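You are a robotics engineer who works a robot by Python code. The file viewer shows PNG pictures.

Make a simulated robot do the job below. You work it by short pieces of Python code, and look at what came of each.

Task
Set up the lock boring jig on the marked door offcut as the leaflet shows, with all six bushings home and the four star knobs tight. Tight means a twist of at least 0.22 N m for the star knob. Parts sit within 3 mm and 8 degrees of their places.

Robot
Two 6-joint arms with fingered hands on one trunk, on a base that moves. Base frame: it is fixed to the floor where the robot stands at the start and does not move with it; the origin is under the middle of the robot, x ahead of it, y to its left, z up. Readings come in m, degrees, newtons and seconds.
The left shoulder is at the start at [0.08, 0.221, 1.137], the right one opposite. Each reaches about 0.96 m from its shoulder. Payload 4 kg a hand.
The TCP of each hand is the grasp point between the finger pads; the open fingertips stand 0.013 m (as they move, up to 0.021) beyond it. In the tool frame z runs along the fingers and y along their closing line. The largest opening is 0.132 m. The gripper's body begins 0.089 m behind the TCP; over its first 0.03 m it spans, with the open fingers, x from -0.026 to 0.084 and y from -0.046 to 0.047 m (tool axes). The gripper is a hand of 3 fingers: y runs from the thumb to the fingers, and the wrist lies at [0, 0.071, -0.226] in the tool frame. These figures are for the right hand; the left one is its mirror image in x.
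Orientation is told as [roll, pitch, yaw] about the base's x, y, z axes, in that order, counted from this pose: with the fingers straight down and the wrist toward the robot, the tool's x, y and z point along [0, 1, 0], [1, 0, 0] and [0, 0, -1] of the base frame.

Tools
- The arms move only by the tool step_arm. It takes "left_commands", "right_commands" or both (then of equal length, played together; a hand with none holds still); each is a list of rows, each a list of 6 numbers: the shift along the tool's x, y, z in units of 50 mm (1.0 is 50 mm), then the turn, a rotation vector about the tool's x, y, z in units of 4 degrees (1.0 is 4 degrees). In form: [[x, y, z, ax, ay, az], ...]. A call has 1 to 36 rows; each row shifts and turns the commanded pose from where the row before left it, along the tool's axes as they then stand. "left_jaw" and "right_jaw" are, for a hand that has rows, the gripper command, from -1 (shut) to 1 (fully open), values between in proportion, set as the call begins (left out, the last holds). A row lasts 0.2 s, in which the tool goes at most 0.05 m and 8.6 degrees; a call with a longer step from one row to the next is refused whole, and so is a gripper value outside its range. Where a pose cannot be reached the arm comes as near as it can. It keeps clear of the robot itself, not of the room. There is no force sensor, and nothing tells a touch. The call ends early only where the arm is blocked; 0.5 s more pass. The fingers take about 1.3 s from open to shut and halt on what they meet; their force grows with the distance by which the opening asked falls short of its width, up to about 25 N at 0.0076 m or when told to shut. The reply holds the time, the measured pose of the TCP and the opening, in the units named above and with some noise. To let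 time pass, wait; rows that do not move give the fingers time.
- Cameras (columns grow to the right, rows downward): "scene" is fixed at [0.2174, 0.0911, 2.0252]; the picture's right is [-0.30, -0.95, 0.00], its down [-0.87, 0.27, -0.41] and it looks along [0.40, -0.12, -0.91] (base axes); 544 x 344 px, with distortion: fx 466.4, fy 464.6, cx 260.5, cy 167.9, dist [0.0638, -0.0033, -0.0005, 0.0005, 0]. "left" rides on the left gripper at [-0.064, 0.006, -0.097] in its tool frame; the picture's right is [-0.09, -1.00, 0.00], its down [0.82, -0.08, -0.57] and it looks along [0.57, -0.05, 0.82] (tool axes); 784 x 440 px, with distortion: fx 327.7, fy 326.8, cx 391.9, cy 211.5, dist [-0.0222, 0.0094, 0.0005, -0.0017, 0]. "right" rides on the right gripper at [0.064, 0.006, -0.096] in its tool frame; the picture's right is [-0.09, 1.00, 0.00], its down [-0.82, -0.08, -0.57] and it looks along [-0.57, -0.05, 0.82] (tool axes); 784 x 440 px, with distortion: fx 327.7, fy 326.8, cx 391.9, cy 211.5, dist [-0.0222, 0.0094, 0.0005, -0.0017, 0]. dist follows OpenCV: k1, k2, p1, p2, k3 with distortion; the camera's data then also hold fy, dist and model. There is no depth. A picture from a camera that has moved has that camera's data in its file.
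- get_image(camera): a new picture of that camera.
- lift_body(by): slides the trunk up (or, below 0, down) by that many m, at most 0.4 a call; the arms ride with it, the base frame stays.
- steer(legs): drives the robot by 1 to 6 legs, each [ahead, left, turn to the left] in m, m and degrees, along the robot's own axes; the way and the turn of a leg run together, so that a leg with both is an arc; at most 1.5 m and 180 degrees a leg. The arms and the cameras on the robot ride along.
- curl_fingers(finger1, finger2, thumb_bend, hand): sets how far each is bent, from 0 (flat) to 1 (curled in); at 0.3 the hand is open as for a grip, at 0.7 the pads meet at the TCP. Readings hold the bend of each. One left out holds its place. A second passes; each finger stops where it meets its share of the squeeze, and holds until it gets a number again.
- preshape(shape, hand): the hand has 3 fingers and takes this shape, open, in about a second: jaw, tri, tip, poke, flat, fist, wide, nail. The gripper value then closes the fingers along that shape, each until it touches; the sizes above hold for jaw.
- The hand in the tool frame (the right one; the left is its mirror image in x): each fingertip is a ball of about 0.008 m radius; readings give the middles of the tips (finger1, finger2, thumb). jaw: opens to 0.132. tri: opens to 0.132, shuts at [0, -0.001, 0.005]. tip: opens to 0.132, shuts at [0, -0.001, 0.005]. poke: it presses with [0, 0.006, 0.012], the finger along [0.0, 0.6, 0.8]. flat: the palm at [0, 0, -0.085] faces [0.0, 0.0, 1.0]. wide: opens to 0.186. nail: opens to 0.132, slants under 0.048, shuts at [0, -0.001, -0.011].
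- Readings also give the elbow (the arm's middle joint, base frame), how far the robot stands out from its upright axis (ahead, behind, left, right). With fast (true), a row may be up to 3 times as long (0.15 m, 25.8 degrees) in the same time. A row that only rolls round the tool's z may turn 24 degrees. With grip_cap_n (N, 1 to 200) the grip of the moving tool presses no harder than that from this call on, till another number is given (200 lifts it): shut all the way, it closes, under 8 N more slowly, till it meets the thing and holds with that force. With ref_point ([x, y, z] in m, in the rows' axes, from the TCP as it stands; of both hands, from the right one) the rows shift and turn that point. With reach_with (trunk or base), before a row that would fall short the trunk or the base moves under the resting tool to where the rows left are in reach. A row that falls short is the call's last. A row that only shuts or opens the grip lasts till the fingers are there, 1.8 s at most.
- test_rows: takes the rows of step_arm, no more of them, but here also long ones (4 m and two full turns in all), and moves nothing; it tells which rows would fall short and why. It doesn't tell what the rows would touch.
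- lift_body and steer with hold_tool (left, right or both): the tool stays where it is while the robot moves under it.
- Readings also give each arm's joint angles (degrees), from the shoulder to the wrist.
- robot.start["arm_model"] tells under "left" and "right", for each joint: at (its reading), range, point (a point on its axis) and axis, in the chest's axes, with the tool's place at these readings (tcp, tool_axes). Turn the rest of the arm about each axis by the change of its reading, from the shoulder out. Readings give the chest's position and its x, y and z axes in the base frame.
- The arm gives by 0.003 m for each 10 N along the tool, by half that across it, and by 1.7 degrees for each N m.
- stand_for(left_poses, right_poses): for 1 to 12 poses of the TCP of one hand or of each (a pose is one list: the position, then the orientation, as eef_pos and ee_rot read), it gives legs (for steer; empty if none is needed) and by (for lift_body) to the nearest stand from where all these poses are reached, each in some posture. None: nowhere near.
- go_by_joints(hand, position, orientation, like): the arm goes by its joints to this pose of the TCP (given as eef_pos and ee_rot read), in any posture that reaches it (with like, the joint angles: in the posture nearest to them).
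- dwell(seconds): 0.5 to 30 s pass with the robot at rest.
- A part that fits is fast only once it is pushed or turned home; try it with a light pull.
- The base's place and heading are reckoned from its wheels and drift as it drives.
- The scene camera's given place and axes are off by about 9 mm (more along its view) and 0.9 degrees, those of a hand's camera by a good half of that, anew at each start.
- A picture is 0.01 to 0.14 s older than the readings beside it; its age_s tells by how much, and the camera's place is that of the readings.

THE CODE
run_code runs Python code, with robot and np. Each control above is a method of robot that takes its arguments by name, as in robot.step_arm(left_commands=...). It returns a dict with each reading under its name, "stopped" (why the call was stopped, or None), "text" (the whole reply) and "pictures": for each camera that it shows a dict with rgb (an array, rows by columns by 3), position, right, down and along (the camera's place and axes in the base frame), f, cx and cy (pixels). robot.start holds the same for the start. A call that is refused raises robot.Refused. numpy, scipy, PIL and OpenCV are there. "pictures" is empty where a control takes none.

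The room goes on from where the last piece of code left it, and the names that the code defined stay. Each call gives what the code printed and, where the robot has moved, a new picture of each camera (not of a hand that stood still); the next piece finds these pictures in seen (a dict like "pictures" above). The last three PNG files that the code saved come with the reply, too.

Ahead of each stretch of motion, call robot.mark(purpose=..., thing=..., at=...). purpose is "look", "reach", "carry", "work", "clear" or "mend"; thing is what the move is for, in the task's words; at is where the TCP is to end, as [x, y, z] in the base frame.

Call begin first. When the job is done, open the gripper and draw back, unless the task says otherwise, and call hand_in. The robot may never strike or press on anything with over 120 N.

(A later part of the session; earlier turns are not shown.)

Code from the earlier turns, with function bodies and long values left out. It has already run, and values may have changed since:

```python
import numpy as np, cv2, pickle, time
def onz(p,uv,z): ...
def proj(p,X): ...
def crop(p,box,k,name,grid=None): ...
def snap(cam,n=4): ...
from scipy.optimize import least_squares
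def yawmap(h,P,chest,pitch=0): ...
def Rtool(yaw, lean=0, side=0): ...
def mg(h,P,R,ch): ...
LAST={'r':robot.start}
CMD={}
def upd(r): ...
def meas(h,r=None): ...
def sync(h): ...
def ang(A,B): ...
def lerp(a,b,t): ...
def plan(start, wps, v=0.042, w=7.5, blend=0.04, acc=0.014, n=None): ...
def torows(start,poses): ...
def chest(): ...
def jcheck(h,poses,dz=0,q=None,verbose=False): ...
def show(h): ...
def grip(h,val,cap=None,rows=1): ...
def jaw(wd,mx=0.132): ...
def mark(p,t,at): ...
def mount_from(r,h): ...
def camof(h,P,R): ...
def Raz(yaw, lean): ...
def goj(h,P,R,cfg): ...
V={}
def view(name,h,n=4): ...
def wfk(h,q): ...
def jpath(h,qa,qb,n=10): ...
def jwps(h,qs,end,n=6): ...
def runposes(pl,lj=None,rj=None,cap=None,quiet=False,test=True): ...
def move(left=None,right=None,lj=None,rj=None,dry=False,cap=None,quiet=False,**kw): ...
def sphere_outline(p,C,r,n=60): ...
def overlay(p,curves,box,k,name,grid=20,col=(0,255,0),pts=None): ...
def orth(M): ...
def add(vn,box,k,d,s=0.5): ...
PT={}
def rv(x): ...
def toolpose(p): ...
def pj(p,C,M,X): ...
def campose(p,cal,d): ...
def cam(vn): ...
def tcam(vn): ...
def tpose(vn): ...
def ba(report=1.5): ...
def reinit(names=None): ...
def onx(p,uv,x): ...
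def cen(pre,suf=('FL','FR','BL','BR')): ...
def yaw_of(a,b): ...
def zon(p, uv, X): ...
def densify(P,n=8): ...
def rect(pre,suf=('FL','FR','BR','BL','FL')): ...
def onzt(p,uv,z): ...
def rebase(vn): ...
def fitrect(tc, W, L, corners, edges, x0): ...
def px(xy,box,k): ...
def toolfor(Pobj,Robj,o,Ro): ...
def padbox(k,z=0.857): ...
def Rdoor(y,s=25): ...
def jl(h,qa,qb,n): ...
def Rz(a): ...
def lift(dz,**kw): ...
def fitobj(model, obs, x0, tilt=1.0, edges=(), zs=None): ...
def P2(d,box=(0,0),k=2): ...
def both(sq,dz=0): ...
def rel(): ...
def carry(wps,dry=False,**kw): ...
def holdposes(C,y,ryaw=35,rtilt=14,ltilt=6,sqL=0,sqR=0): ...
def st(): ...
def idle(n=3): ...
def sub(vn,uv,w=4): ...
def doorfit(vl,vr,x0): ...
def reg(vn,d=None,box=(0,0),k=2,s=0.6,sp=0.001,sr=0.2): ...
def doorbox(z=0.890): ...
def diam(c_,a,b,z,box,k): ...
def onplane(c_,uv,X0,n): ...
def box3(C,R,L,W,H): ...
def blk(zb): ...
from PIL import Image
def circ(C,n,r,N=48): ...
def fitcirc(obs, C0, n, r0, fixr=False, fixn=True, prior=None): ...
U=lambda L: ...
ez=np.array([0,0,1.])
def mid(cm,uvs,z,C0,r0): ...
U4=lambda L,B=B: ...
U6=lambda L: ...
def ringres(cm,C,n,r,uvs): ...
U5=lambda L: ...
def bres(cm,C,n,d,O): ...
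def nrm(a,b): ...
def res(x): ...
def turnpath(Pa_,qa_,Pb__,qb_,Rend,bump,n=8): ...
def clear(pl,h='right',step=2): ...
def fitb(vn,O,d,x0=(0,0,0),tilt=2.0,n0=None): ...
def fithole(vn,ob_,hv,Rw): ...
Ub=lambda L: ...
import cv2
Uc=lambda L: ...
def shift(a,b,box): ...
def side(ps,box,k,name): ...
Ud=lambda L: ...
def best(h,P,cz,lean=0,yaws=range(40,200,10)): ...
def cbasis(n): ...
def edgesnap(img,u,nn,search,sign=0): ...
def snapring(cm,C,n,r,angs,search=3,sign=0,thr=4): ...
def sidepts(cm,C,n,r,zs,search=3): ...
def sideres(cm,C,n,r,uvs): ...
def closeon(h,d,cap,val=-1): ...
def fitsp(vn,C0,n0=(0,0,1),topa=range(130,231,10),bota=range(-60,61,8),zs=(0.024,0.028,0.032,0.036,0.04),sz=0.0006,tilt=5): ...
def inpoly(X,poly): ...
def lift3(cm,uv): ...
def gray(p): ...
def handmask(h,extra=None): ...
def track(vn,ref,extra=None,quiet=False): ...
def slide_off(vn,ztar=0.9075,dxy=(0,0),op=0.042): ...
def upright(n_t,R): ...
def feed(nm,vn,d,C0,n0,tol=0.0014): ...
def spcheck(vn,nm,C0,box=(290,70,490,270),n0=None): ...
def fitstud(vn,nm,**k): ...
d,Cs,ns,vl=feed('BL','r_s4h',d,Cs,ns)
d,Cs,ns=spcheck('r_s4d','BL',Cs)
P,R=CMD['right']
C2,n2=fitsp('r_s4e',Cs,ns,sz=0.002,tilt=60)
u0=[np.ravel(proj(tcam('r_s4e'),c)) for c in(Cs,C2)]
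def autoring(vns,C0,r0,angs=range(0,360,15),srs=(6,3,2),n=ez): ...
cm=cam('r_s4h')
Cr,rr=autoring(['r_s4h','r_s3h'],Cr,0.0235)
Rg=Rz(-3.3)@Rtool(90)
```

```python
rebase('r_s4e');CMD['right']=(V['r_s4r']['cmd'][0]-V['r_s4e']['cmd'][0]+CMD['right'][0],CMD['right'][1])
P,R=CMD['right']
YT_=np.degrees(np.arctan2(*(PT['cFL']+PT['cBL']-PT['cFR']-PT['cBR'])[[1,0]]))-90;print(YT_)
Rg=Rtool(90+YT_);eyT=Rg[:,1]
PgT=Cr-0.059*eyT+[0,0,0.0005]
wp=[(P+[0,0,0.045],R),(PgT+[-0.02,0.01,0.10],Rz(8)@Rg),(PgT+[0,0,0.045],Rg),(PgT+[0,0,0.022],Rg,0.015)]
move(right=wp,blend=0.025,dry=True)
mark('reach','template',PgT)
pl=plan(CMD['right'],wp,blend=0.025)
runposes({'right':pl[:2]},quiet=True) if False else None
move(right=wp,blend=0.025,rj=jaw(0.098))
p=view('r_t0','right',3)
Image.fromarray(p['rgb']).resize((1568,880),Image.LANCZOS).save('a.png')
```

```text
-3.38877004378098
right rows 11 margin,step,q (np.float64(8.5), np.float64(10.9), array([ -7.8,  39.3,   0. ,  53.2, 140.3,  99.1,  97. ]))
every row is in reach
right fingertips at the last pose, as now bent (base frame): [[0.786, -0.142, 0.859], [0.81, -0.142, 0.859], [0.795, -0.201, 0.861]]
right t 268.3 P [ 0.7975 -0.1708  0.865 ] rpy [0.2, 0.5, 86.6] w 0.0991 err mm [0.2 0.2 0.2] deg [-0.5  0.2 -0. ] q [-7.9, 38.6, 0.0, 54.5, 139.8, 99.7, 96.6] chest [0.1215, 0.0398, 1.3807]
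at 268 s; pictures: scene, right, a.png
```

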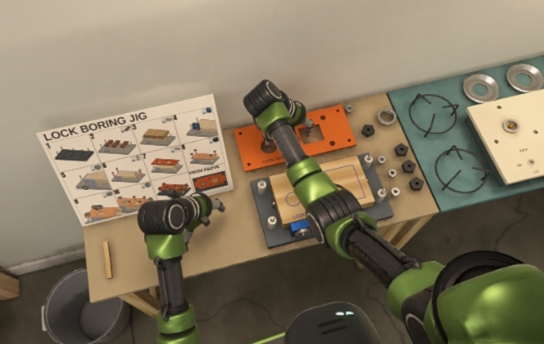

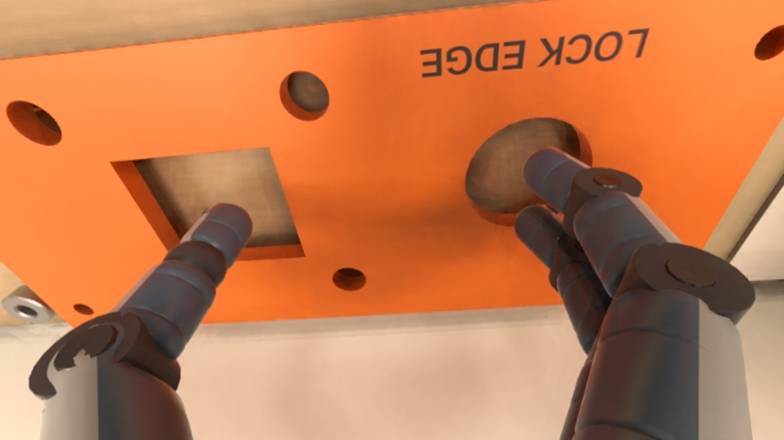

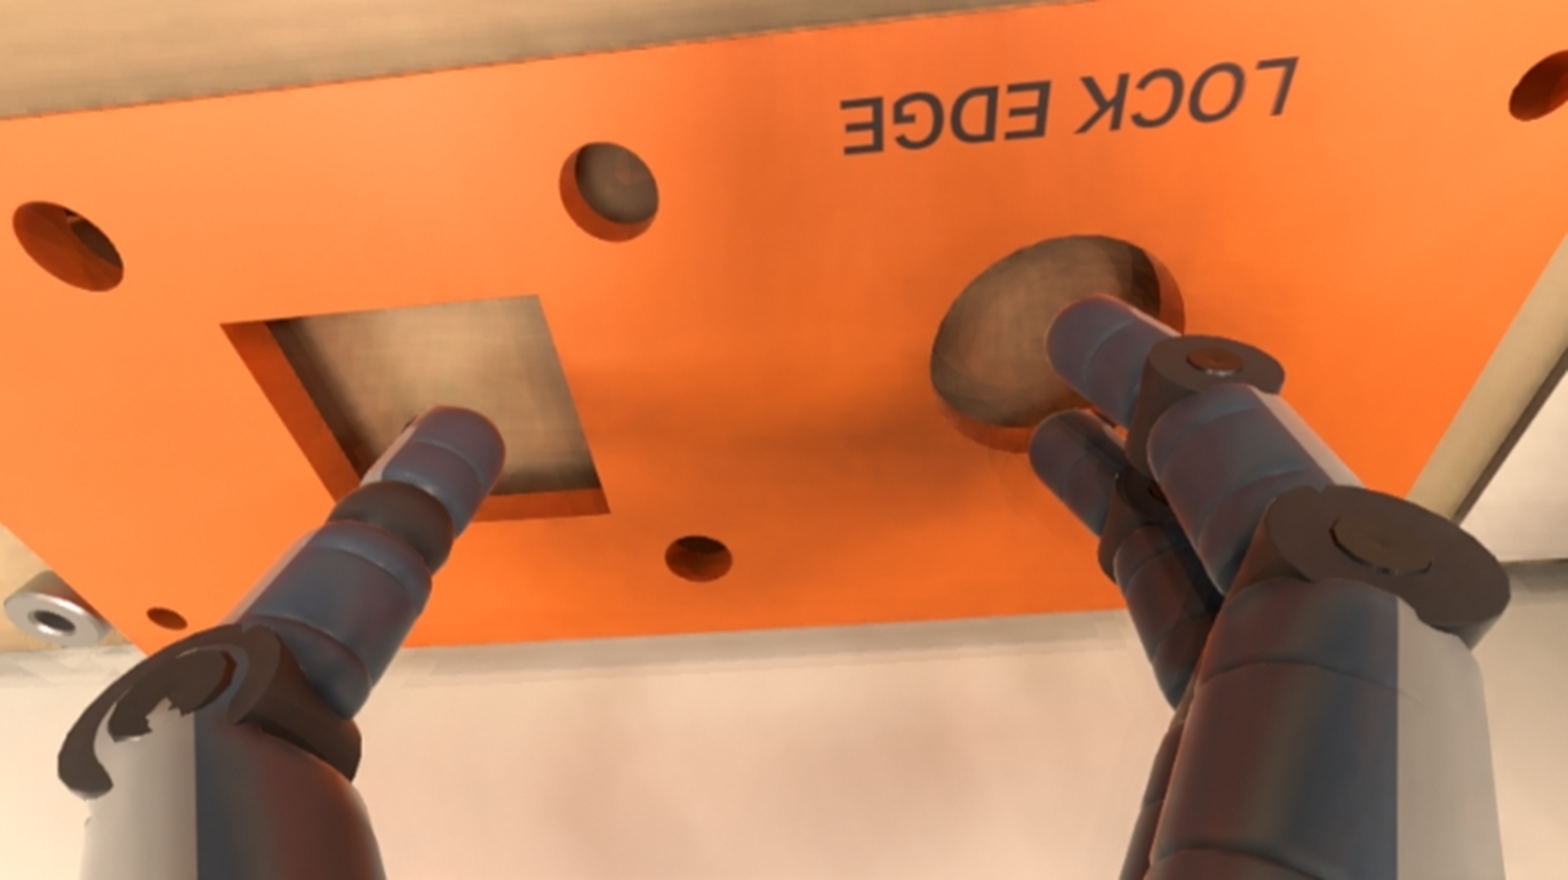

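```python
RT0=Rz(YT_);CT0=np.mean([PT[k] for k in('cFL','cFR','cBL','cBR')],0);CT0[2]=0.8423
loc=lambda X:(RT0.T@(np.array(X)-CT0))*[1,1,0]
TM={k:loc(PT[k]) for k in['cFL','cFR','cBL','cBR','sFL','sFR','sBL','sBR','qFL','qFR','qBL','qBR','oFL','oFR','oBL','oBR']};TM['rd']=loc(Cr)
print({k:(v[:2]*1000).round(1).tolist() for k,v in TM.items()})
TRAD={'rd':0.02435,**{k:0.0083 for k in('sFL','sFR','sBL','sBR')},**{k:0.0047 for k in('cFL','cFR','cBL','cBR')}}
def tsamples(keys=None):
    S=[]
    for k,r in TRAD.items():
        N=40 if k=='rd' else 16
        for t in np.linspace(0,2*np.pi,N,endpoint=False): e=np.array([np.cos(t),np.sin(t),0]);S.append((TM[k]+r*e,np.cross(ez,e),k))
    for q in('q','o'):
        c=[TM[q+k] for k in('FL','FR','BR','BL','FL')]
        for i in range(4):
            dv=c[i+1]-c[i];N=int(np.linalg.norm(dv)/(0.005 if q=='q' else 0.012))
            for t in np.linspace(0.06,0.94,N): S.append((c[i]+t*dv,dv/np.linalg.norm(dv),q+str(i)))
    return S
def fitT(cms,P0_,R0_,masks=None,srs=(7,4,2.5),sp=0.004,sa=1.0,skip=(),draw=None,quiet=False):
    S=[s_ for s_ in tsamples() if s_[2] not in skip];Xl=np.array([s_[0] for s_ in S]);Tl=np.array([s_[1] for s_ in S]);x=np.zeros(6)
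    pose=lambda x:(P0_+x[:3],rv(x[3:])@R0_)
    for sr in srs:
        Pp,Rr=pose(x);ob=[]
        for j,cm in enumerate(cms):
            img=np.asarray(cm['rgb'],float);X=Xl@Rr.T+Pp;u=np.asarray(proj(cm,X));tg=np.asarray(proj(cm,X+1e-4*Tl@Rr.T))-u;tg/=np.linalg.norm(tg,axis=1)[:,None];nn=np.c_[-tg[:,1],tg[:,0]];I=[];W=[]
            for i in range(len(S)):
                if (X[i]-cm['position'])@cm['along']<0.02 or not(4<u[i,0]<img.shape[1]-5 and 4<u[i,1]<img.shape[0]-5): continue
                if masks is not None and masks[j] is not None and not masks[j][int(u[i,1]),int(u[i,0])]: continue
                w_,m=edgesnap(img,u[i],nn[i],sr)
                if w_ is not None and m>6: I.append(i);W.append(w_)
            ob.append((cm,np.array(I,int),np.array(W).reshape(-1,2),nn[I]))
        def res(x):
            Pp,Rr=pose(x);return np.concatenate([((np.asarray(proj(cm,Xl[I]@Rr.T+Pp)).reshape(-1,2)-W)*nn_).sum(1) for cm,I,W,nn_ in ob]+[x[:3]/sp*0.5,x[3:]/np.radians(sa)*0.5])
        s=least_squares(res,x,x_scale=1e-3,loss='cauchy',f_scale=0.5);x=s.x
    Pp,Rr=pose(x)
    if not quiet: print('fitT shift',(x[:3]*1000).round(1),np.degrees(x[3:]).round(2),'n',[len(o[1]) for o in ob],'mad',np.median(np.abs(s.fun)).round(2))
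    if draw: overlay(cms[0],tcurves(Pp,Rr),(0,0,cms[0]['rgb'].shape[1],cms[0]['rgb'].shape[0]),2,draw,None)
    return Pp,Rr
def tcurves(Pp,Rr):
    return [circ(Pp+Rr@TM[k],Rr[:,2],r,24) for k,r in TRAD.items()]+[densify([Pp+Rr@TM[q+k] for k in('FL','FR','BR','BL','FL')]) for q in'qo']
mkT=np.full((440,784),255,np.uint8)
cv2.fillPoly(mkT,[np.array([(20,440),(20,370),(85,305),(160,250),(205,195),(260,200),(260,250),(185,370),(200,440)]),np.array([(555,440),(570,340),(505,230),(515,145),(570,140),(650,170),(700,240),(765,280),(750,440)])],0)
Tp,TR=tpose('r_t0')
Pt,Rt=fitT([tcam('r_t0')],TR.T@(CT0-Tp),TR.T@RT0,[mkT],draw='a.png')
print('grip point in tool',((Pt+Rt@(TM['rd']+[0,-0.059,0]))*1000).round(1),'ey in tool',Rt[:,1].round(4),'normal',Rt[:,2].round(4))
```

```text
{'cFL': [-52.1, 150.1], 'cFR': [-51.9, -150.1], 'cBL': [52.1, 149.9], 'cBR': [51.9, -150.0], 'sFL': [-49.0, 0.1], 'sFR': [-49.2, -100.1], 'sBL': [41.3, -0.1], 'sBR': [40.9, -100.1], 'qFL': [-31.7, -18.6], 'qFR': [-31.2, -82.0], 'qBL': [23.0, -17.8], 'qBR': [23.5, -81.7], 'oFL': [-70.3, 167.1], 'oFR': [-70.1, -166.9], 'oBL': [69.8, 167.3], 'oBR': [69.7, -167.0], 'rd': [-9.9, 80.4]}
fitT shift [-1.4 -0.5  0.2] [ 0.02 -0.01 -0.04] n [165] mad 0.33
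grip point in tool [-0.9 -0.6 22.5] ey in tool [ 0.0016  1.     -0.0088] normal [ 0.004  -0.0088 -1.    ]
at 268 s; pictures: a.png
```

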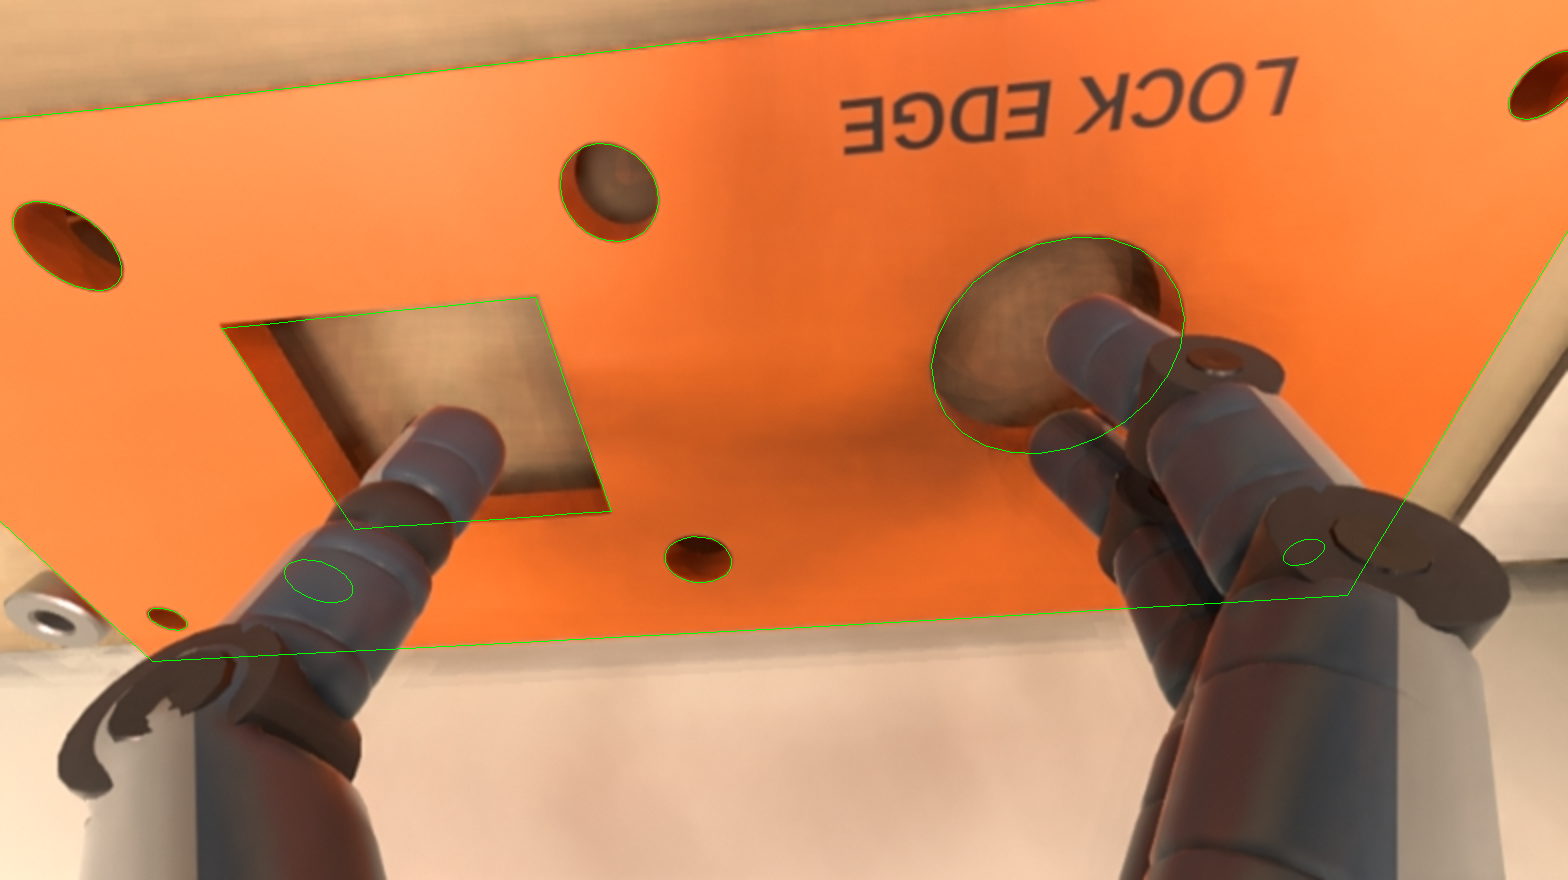

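```python
for k,v in {'cFL':(-52,150),'cFR':(-52,-150),'cBL':(52,150),'cBR':(52,-150),'sFL':(-49,0),'sFR':(-49,-100),'sBL':(41,0),'sBR':(41,-100),'qFL':(-31.7,-18.1),'qFR':(-31.7,-82),'qBL':(23.6,-18.1),'qBR':(23.6,-82),'oFL':(-70,167),'oFR':(-70,-167),'oBL':(70,167),'oBR':(70,-167),'rd':(-10,80.1)}.items(): TM[k]=np.array([*v,0])/1000
P,R=CMD['right']
Rn=rv(np.radians([0.3,0,0]))@R
move(right=[(P+TR@np.array([0,-0.0008,0.0225]),Rn,0.01)])
p=view('r_t1','right',2);Tp,TR=tpose('r_t1')
Pt,Rt=fitT([tcam('r_t1')],TR.T@(CT0-Tp),TR.T@RT0,[mkT],draw='a.png')
print('grip point in tool',((Pt+Rt@(TM['rd']+[0,-0.059,0]))*1000).round(1),'ey in tool',Rt[:,1].round(4),'normal',Rt[:,2].round(4),LAST['r']['right_fingertips'])
```

```text
right t 269.2 P [ 0.7967 -0.1722  0.8407] rpy [0.2, 0.0, 86.2] w 0.0991 err mm [-0.5 -0.2 -1.6] deg [-0.3  0.2 -0.4] q [-7.6, 39.1, 0.0, 49.8, 140.5, 96.4, 99.5] chest [0.1216, 0.0398, 1.3807]
fitT shift [-0.2 -1.2  0.1] [-0.09 -0.01  0.06] n [124] mad 0.27
grip point in tool [-0.2  0.4 -1. ] ey in tool [ 0.0074  1.     -0.0021] normal [ 0.0024 -0.0021 -1.    ] [[0.0116, 0.0576, 0.0061], [-0.0116, 0.0566, 0.006], [-0.0003, -0.0579, 0.0042]]
at 269 s; pictures: scene, right, a.png
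```

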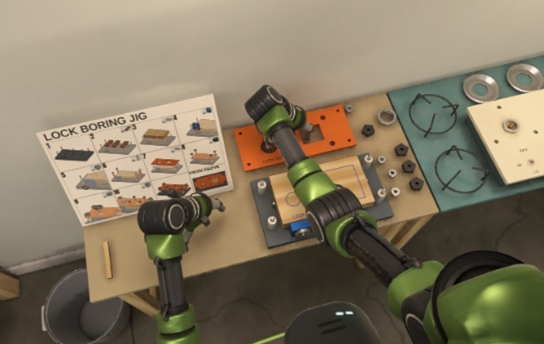

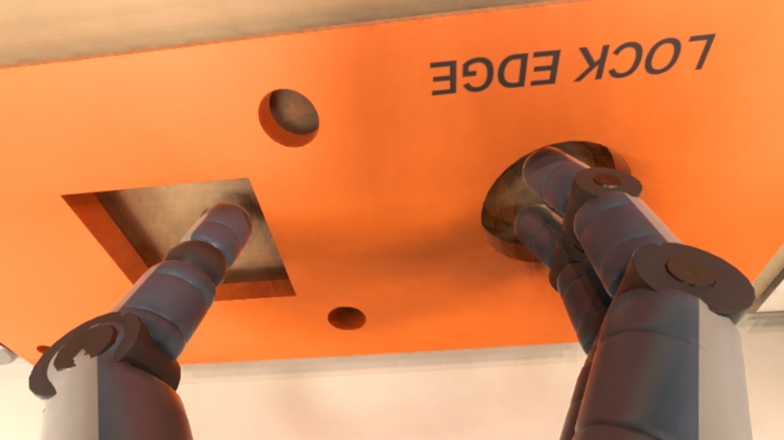

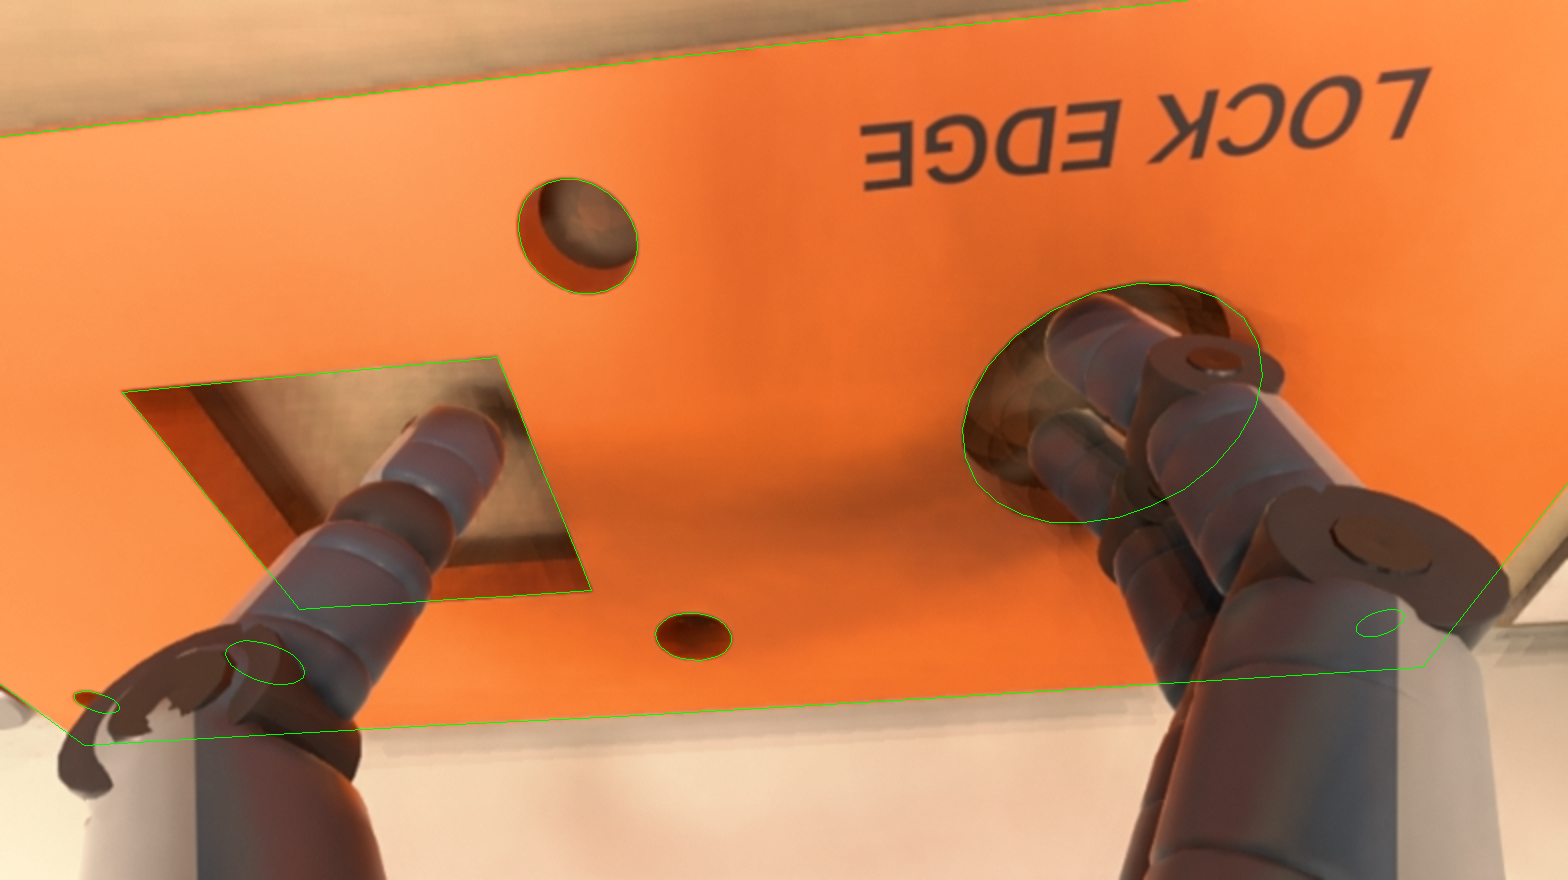

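```python
grip('right',-1,200)
P,R=CMD['right']
mark('carry','template',[0.602,-0.174,0.90])
move(right=[(P+[0,0,0.02],R,0.008)])
p=view('r_t2','right',2)
mkT=np.full((440,784),255,np.uint8)
cv2.fillPoly(mkT,[np.array([(30,440),(30,370),(85,305),(160,250),(225,190),(290,195),(290,250),(215,370),(220,440)]),np.array([(540,440),(550,340),(475,230),(485,145),(550,135),(640,165),(690,235),(755,275),(750,440)])],0)
Pt,Rt=fitT([tcam('r_t2')],Pt,Rt,[mkT],draw='a.png',srs=(10,5,2.5),sa=3)
print('grip point in tool',((Pt+Rt@(TM['rd']+[0,-0.059,0]))*1000).round(1),'ey in tool',Rt[:,1].round(4),'normal',Rt[:,2].round(4),LAST['r']['right_fingertips'])
```

```text
grip right 0.0697 [0.49, 0.48, 0.48] [[0.0119, 0.0442, 0.0049], [-0.0122, 0.0443, 0.0048], [0.0003, -0.0443, 0.0023]]
right t 272.7 P [ 0.7958 -0.1712  0.8635] rpy [0.2, -0.1, 86.2] w 0.0696 err mm [-1.4  0.8  1.2] deg [-0.2  0.2 -0.4] q [-7.6, 38.5, 0.0, 54.6, 140.4, 99.7, 96.8] chest [0.1219, 0.0388, 1.3802]
fitT shift [-0.3  1.4 -0.6] [0.18 1.62 0.04] n [101] mad 0.21
grip point in tool [-0.5  1.8 -1.8] ey in tool [0.0066 1.     0.0008] normal [-0.0259  0.001  -0.9997] [[0.0119, 0.0442, 0.0049], [-0.0122, 0.0443, 0.0048], [0.0003, -0.0443, 0.0023]]
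at 273 s; pictures: scene, right, a.png
```

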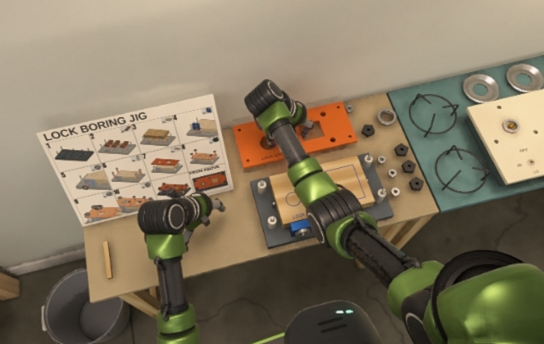

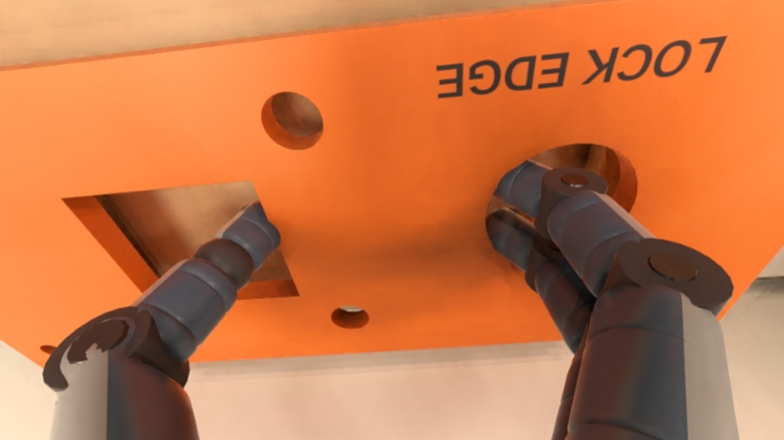

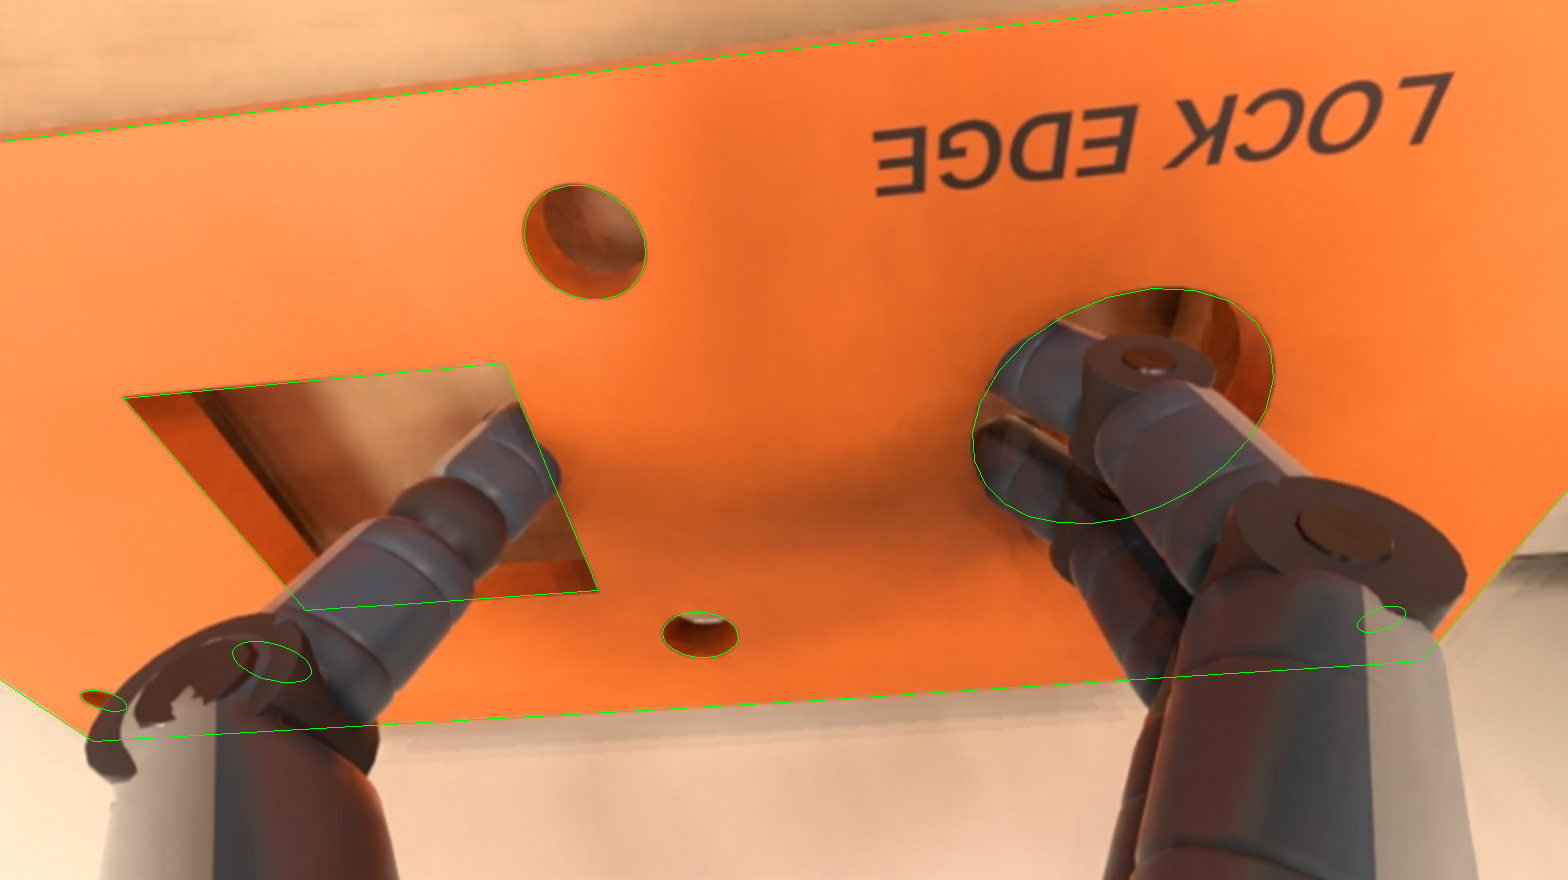

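```python
lift(0.115)
p=view('r_t3','right',1)
Pt,Rt=fitT([tcam('r_t3')],Pt,Rt,[mkT],srs=(8,4,2.5),sa=3);print('normal',Rt[:,2].round(4),((Pt+Rt@(TM['rd']+[0,-0.059,0]))*1000).round(1))
CS=np.mean([PT['st'+k] for k in('FL','FR','BL','BR')],0);YS=np.degrees(np.arctan2(*(PT['stFL']+PT['stBL']-PT['stFR']-PT['stBR'])[[1,0]]))-90;RS=Rz(YS);print(CS,YS)
TH=0.010
Pq,Rq=toolfor(CS+[0,0,TH+0.007],RS,Pt,Rt)
P,R=CMD['right']
wp=[(Pq+[0.02,0,0.025],Rq),(Pq,Rq,0.012)]
move(right=wp,v=0.035,w=6,dry=True)
```

```text
left t 274.8 P [0.6031 0.1314 1.0233] rpy [0.2, 0.2, 117.7] w 0.1216 err mm [3.1 1.4 0.3] deg [-0.3  0.1 -0.3] q [-10.0, 2.5, 0.0, 115.8, 30.7, -90.7, 135.9] chest [0.1227, 0.0389, 1.4952]
right t 274.8 P [ 0.7967 -0.1713  0.9773] rpy [0.1, 0.3, 86.1] w 0.0696 err mm [-0.5  0.7 -0. ] deg [-0.6  0.1 -0.5] q [-7.8, 38.5, 0.0, 54.5, 140.0, 99.7, 97.1] chest [0.1227, 0.0389, 1.4952]
fitT shift [ 0.1  0.1 -0. ] [-0.    0.14  0.06] n [102] mad 0.22
normal [-0.0284  0.0009 -0.9996] [-0.5  1.9 -1.9]
[ 0.6103 -0.1961  0.913 ] -3.4373922163667032
right rows 9 margin,step,q (np.float64(6.2), np.float64(9.1), array([-10.9,   4.1,   0. ,  97.2, 139. , 106.8,  94.9]))
every row is in reach
right fingertips at the last pose, as now bent (base frame): [[0.592, -0.131, 0.922], [0.616, -0.132, 0.923], [0.598, -0.219, 0.926]]
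at 275 s; pictures: scene, right, left
```

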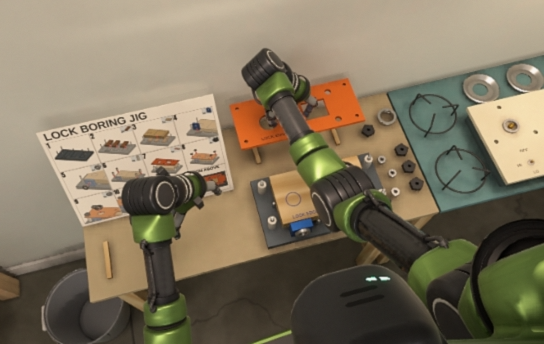

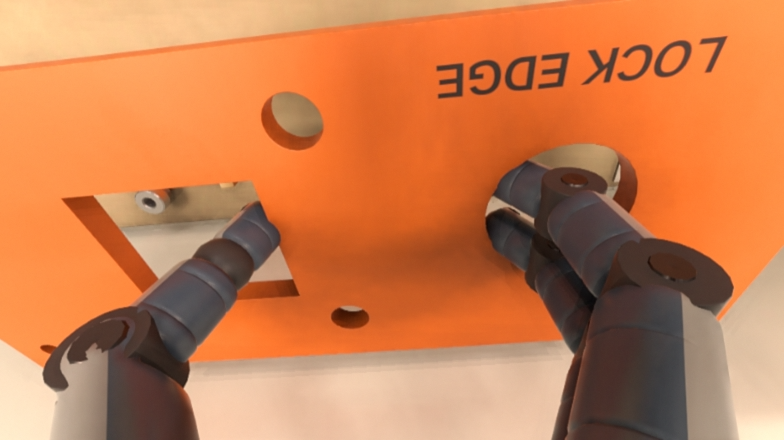

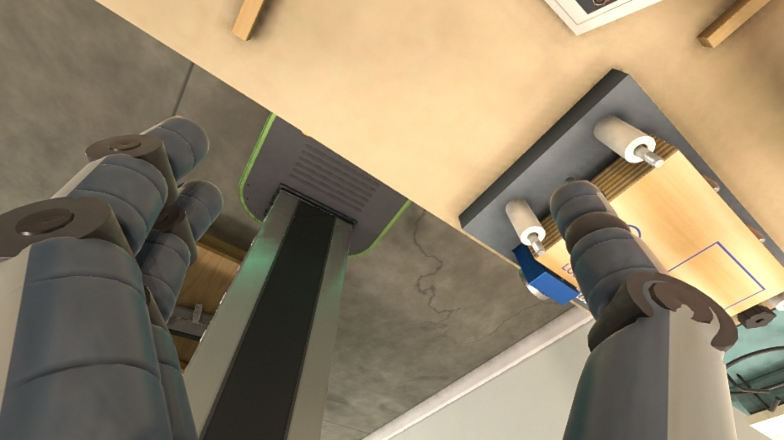

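```python
view('l_t0','left',4)
move(right=wp,v=0.035,w=6)
p=view('r_t4','right',3);pl_=view('l_t1','left',4)
Pt,Rt=fitT([tcam('r_t4')],Pt,Rt,[mkT],srs=(8,4,2.5),sa=3);print('normal',Rt[:,2].round(4),((Pt+Rt@(TM['rd']+[0,-0.059,0]))*1000).round(1))
crop(V['l_t0'],(440,40,784,360),4,'a.png',20);crop(pl_,(440,40,784,360),4,'b.png',20)
```

```text
right t 277.3 P [ 0.6007 -0.1762  0.9284] rpy [-1.6, 0.4, 86.1] w 0.0696 err mm [-0.3  0.1  0.3] deg [-0.4  0.1 -0.1] q [-11.2, 4.1, 0.0, 97.5, 138.6, 107.2, 94.9] chest [0.1208, 0.0383, 1.4949]
fitT shift [-0.2 -0.   0.3] [ 0.03  0.29 -0.07] n [101] mad 0.25
normal [-0.0334  0.0015 -0.9994] [-0.6  1.9 -1.6]
at 277 s; pictures: scene, right, a.png, b.png
```

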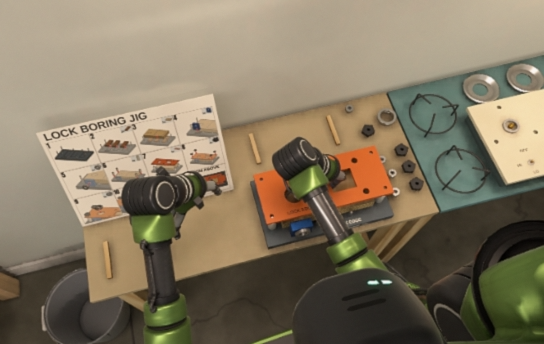

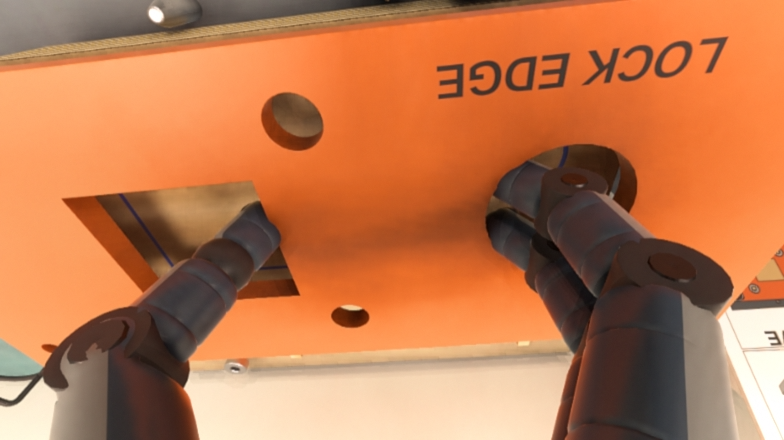

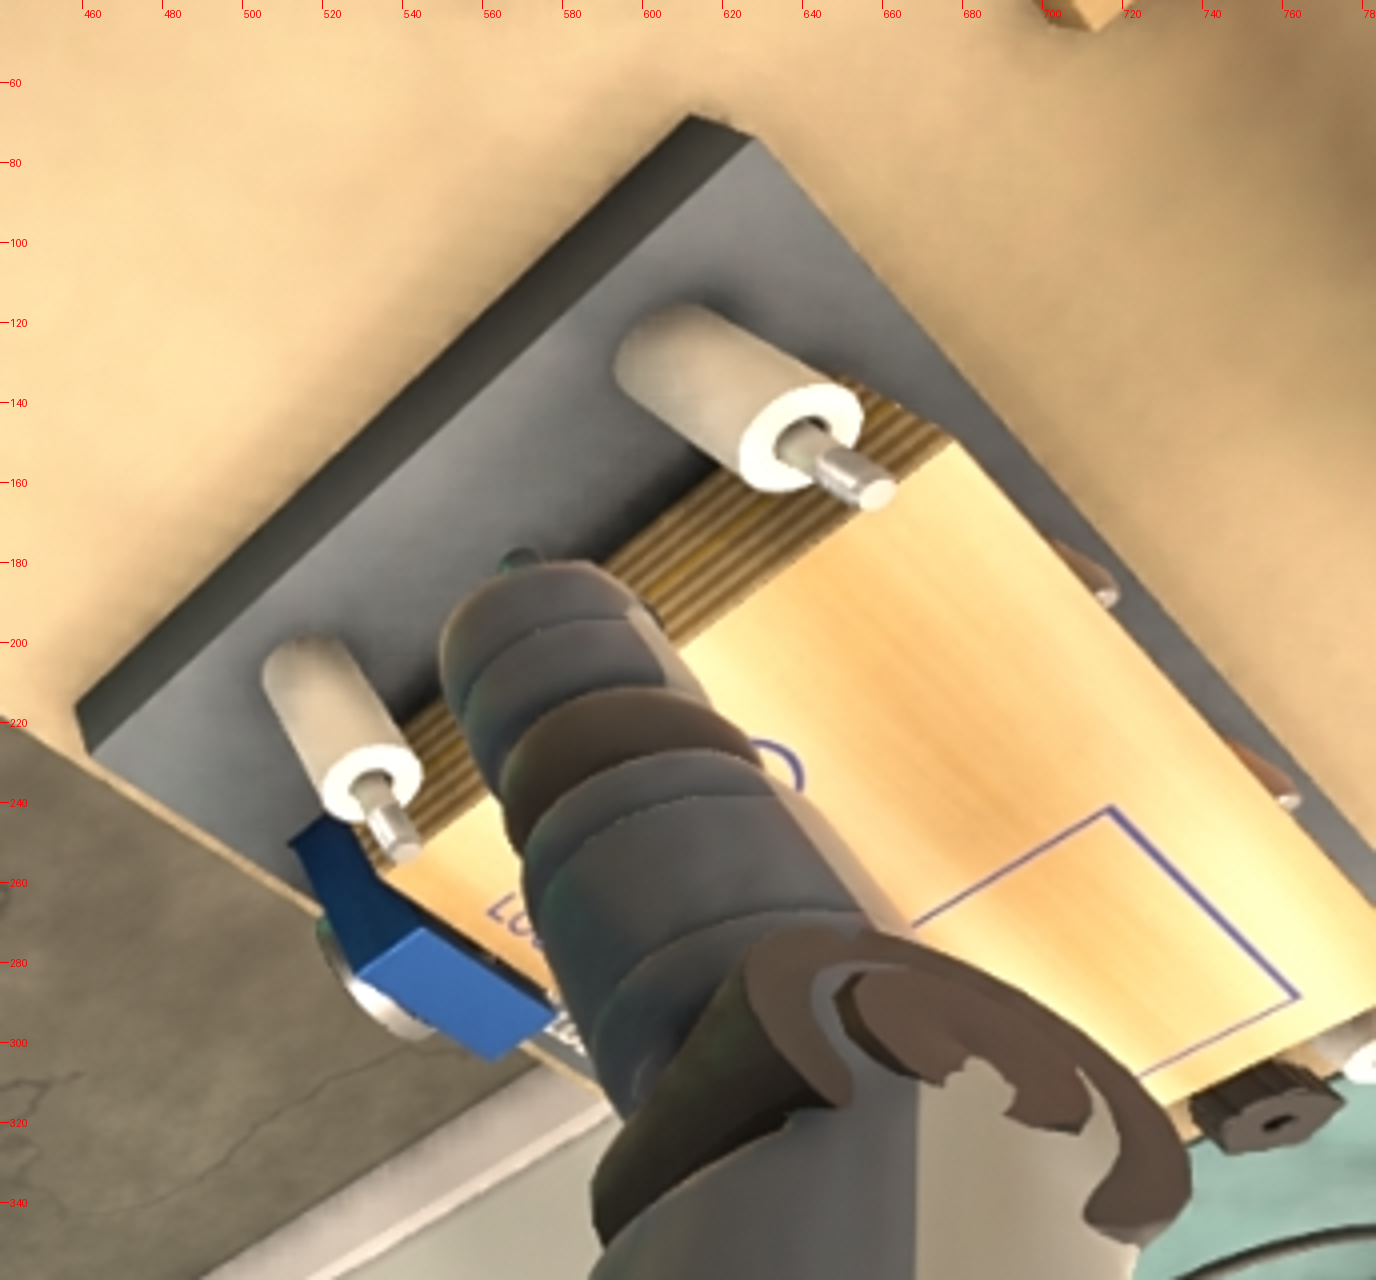

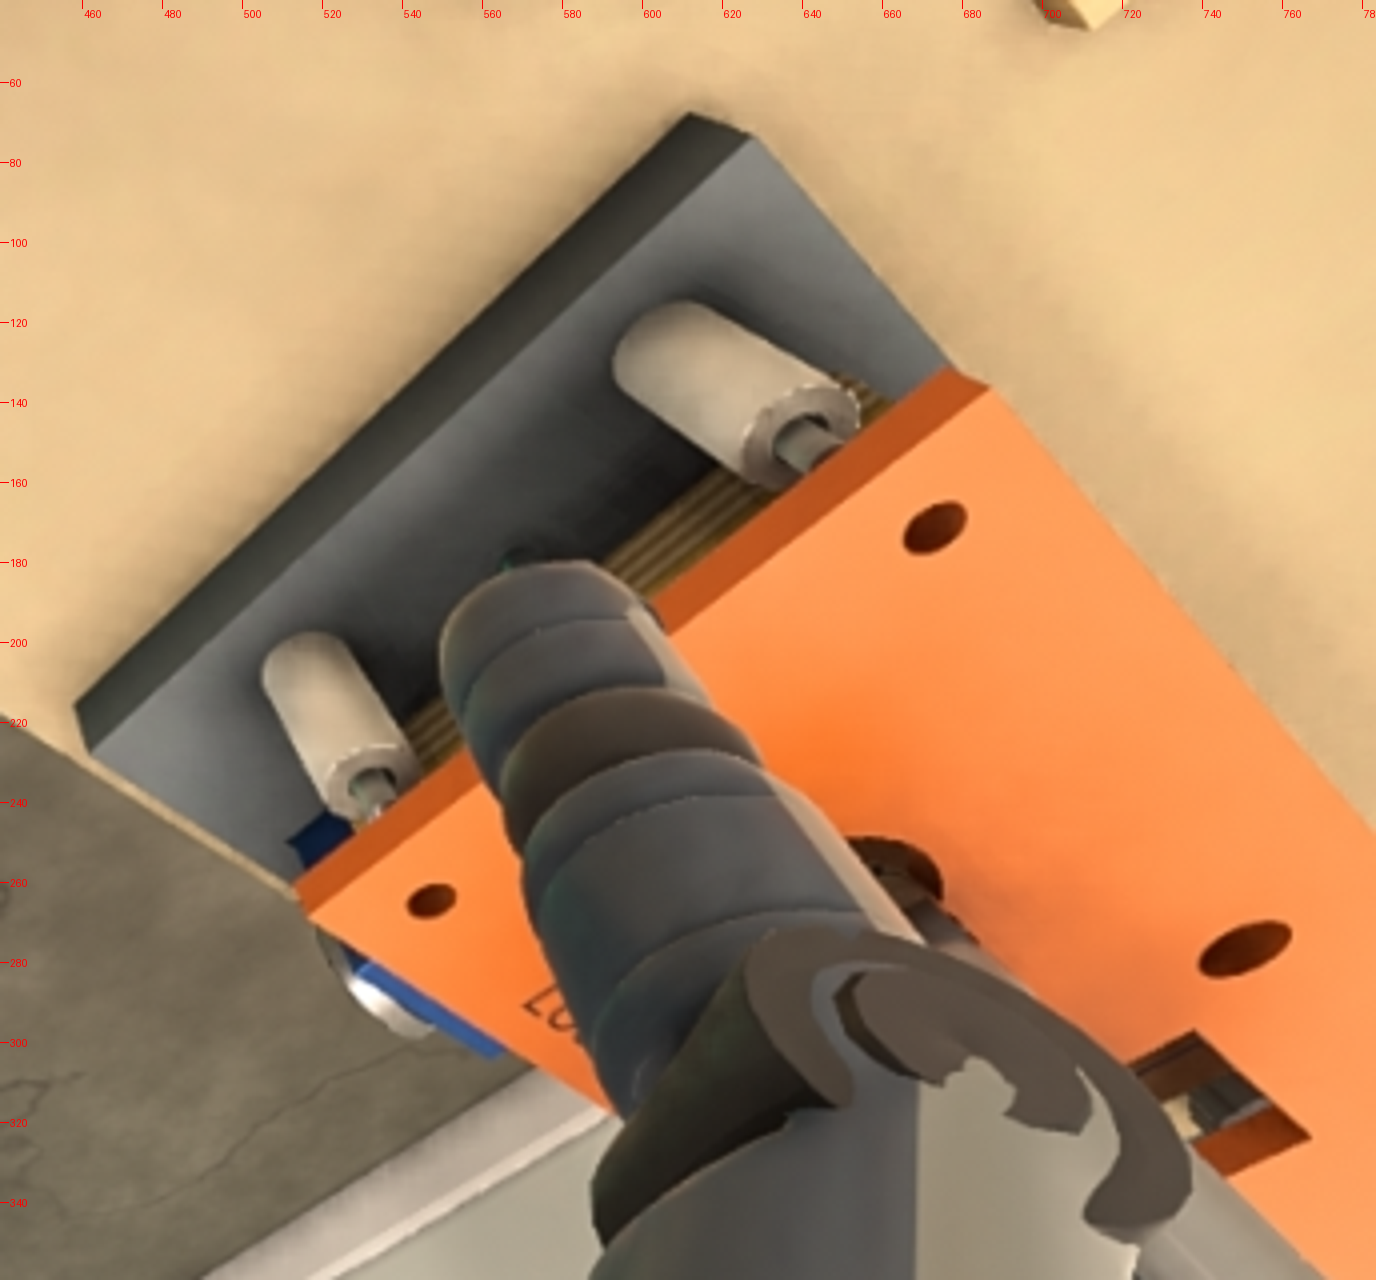

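```python
add('l_t0',(440,40),4,{'stBL':(877,494),'stFL':(406,853)},0.3)
reg('l_t0',{'bBL':(755,138),'bBLb':(690,114),'bFL':(92,754),'bFLb':(75,709),'pinBL':(1106,598),'pinBR':(1289,801),'kn3':(1277,1123)},box=(440,40),k=4,s=0.6,sp=0.002)
exL=[(500,268),(680,115),(784,220),(784,440),(500,440)]
def lmask():
    m=np.full((440,784),255,np.uint8)
    cv2.fillPoly(m,[np.array([(0,440),(0,195),(80,135),(165,105),(215,125),(228,200),(195,260),(205,440)]),np.array([(560,440),(580,340),(560,250),(543,200),(560,174),(595,174),(640,235),(675,272),(720,295),(745,330),(745,440)])],0);return m
_hm=handmask
def handmask(h,extra=None):
    if h=='right': return _hm(h,extra)
    m=lmask()
    if extra is not None: cv2.fillPoly(m,[np.array(extra)],0)
    m[:,:440]=0
    return m
track('l_t1','l_t0',exL)
def holes(Pp,Rr,lab=''):
    print(lab,{k:((PT['st'+k]-(Pp+Rr@(TM['c'+k]-[0,0,TH])))*1000).round(1).tolist() for k in('FL','BL','FR','BR')})
reg('r_t4',{'pinFR':(156,14.5),'bu4':(234.5,367.5)},k=1,s=0.6)
Tp,TR=tpose('r_t4');Pw,Rw_=Tp+TR@Pt,TR@Rt;holes(Pw,Rw_,'right')
Pl,Rl=fitT([cam('l_t1')],Pw,Rw_,[lmask()],srs=(4,2.5,2),sp=0.002,sa=0.3,skip=('rd','q0','q2','q3'));holes(Pl,Rl,'left')
cs=cam('S');cs['rgb']=snap('scene',8)['rgb']
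mS=np.full((344,544),255,np.uint8);cv2.fillPoly(mS,[np.array([(268,140),(315,135),(345,165),(335,195),(375,250),(325,255),(283,195)])],0)
Ps,Rs_=fitT([cs],Pw,Rw_,[mS],srs=(2.5,2,1.5),sp=0.001,sa=0.3);holes(Ps,Rs_,'scene')
overlay(cam('l_t1'),tcurves(Pl,Rl)+[circ(PT['st'+k],ez,0.004) for k in('FL','BL')],(480,100,784,360),4,'a.png',20)
overlay(cs,tcurves(Ps,Rs_),(240,135,410,235),8,'b.png',20)
```

```text
reg l_t0 [-1.8 -0.6 -1.3] [-0.11 -0.11  0.3 ] {'bFL': [-1.1, 1.0], 'pinBR': [-1.4, 1.2], 'kn3': [45.7, -20.9]}
track l_t1 30 mad px 0.17 moved [ 0.2 -0.   0.9] cmd [0. 0. 0.] rot [-0.02  0.13  0.01]
reg r_t4 [-0.8  0.8  0.6] [-0.05 -0.1   0.16] {}
right {'FL': [0.8, -1.8, -7.1], 'BL': [0.3, -1.4, -6.9], 'FR': [0.5, -1.5, -9.8], 'BR': [0.4, -1.5, -9.8]}
fitT shift [ 1.2 -0.3 -0.6] [-0.09  0.15  0.21] n [76] mad 0.08
left {'FL': [0.2, -1.3, -6.4], 'BL': [-0.3, -1.3, -5.9], 'FR': [-1.2, -1.0, -9.7], 'BR': [-1.4, -1.4, -9.4]}
fitT shift [-0.   0.1  1. ] [-0.05  0.06 -0.14] n [170] mad 0.19
scene {'FL': [0.5, -2.0, -8.0], 'BL': [-0.0, -1.3, -7.6], 'FR': [0.9, -1.8, -11.0], 'BR': [0.8, -1.5, -10.8]}
at 277 s; pictures: a.png, b.png
```

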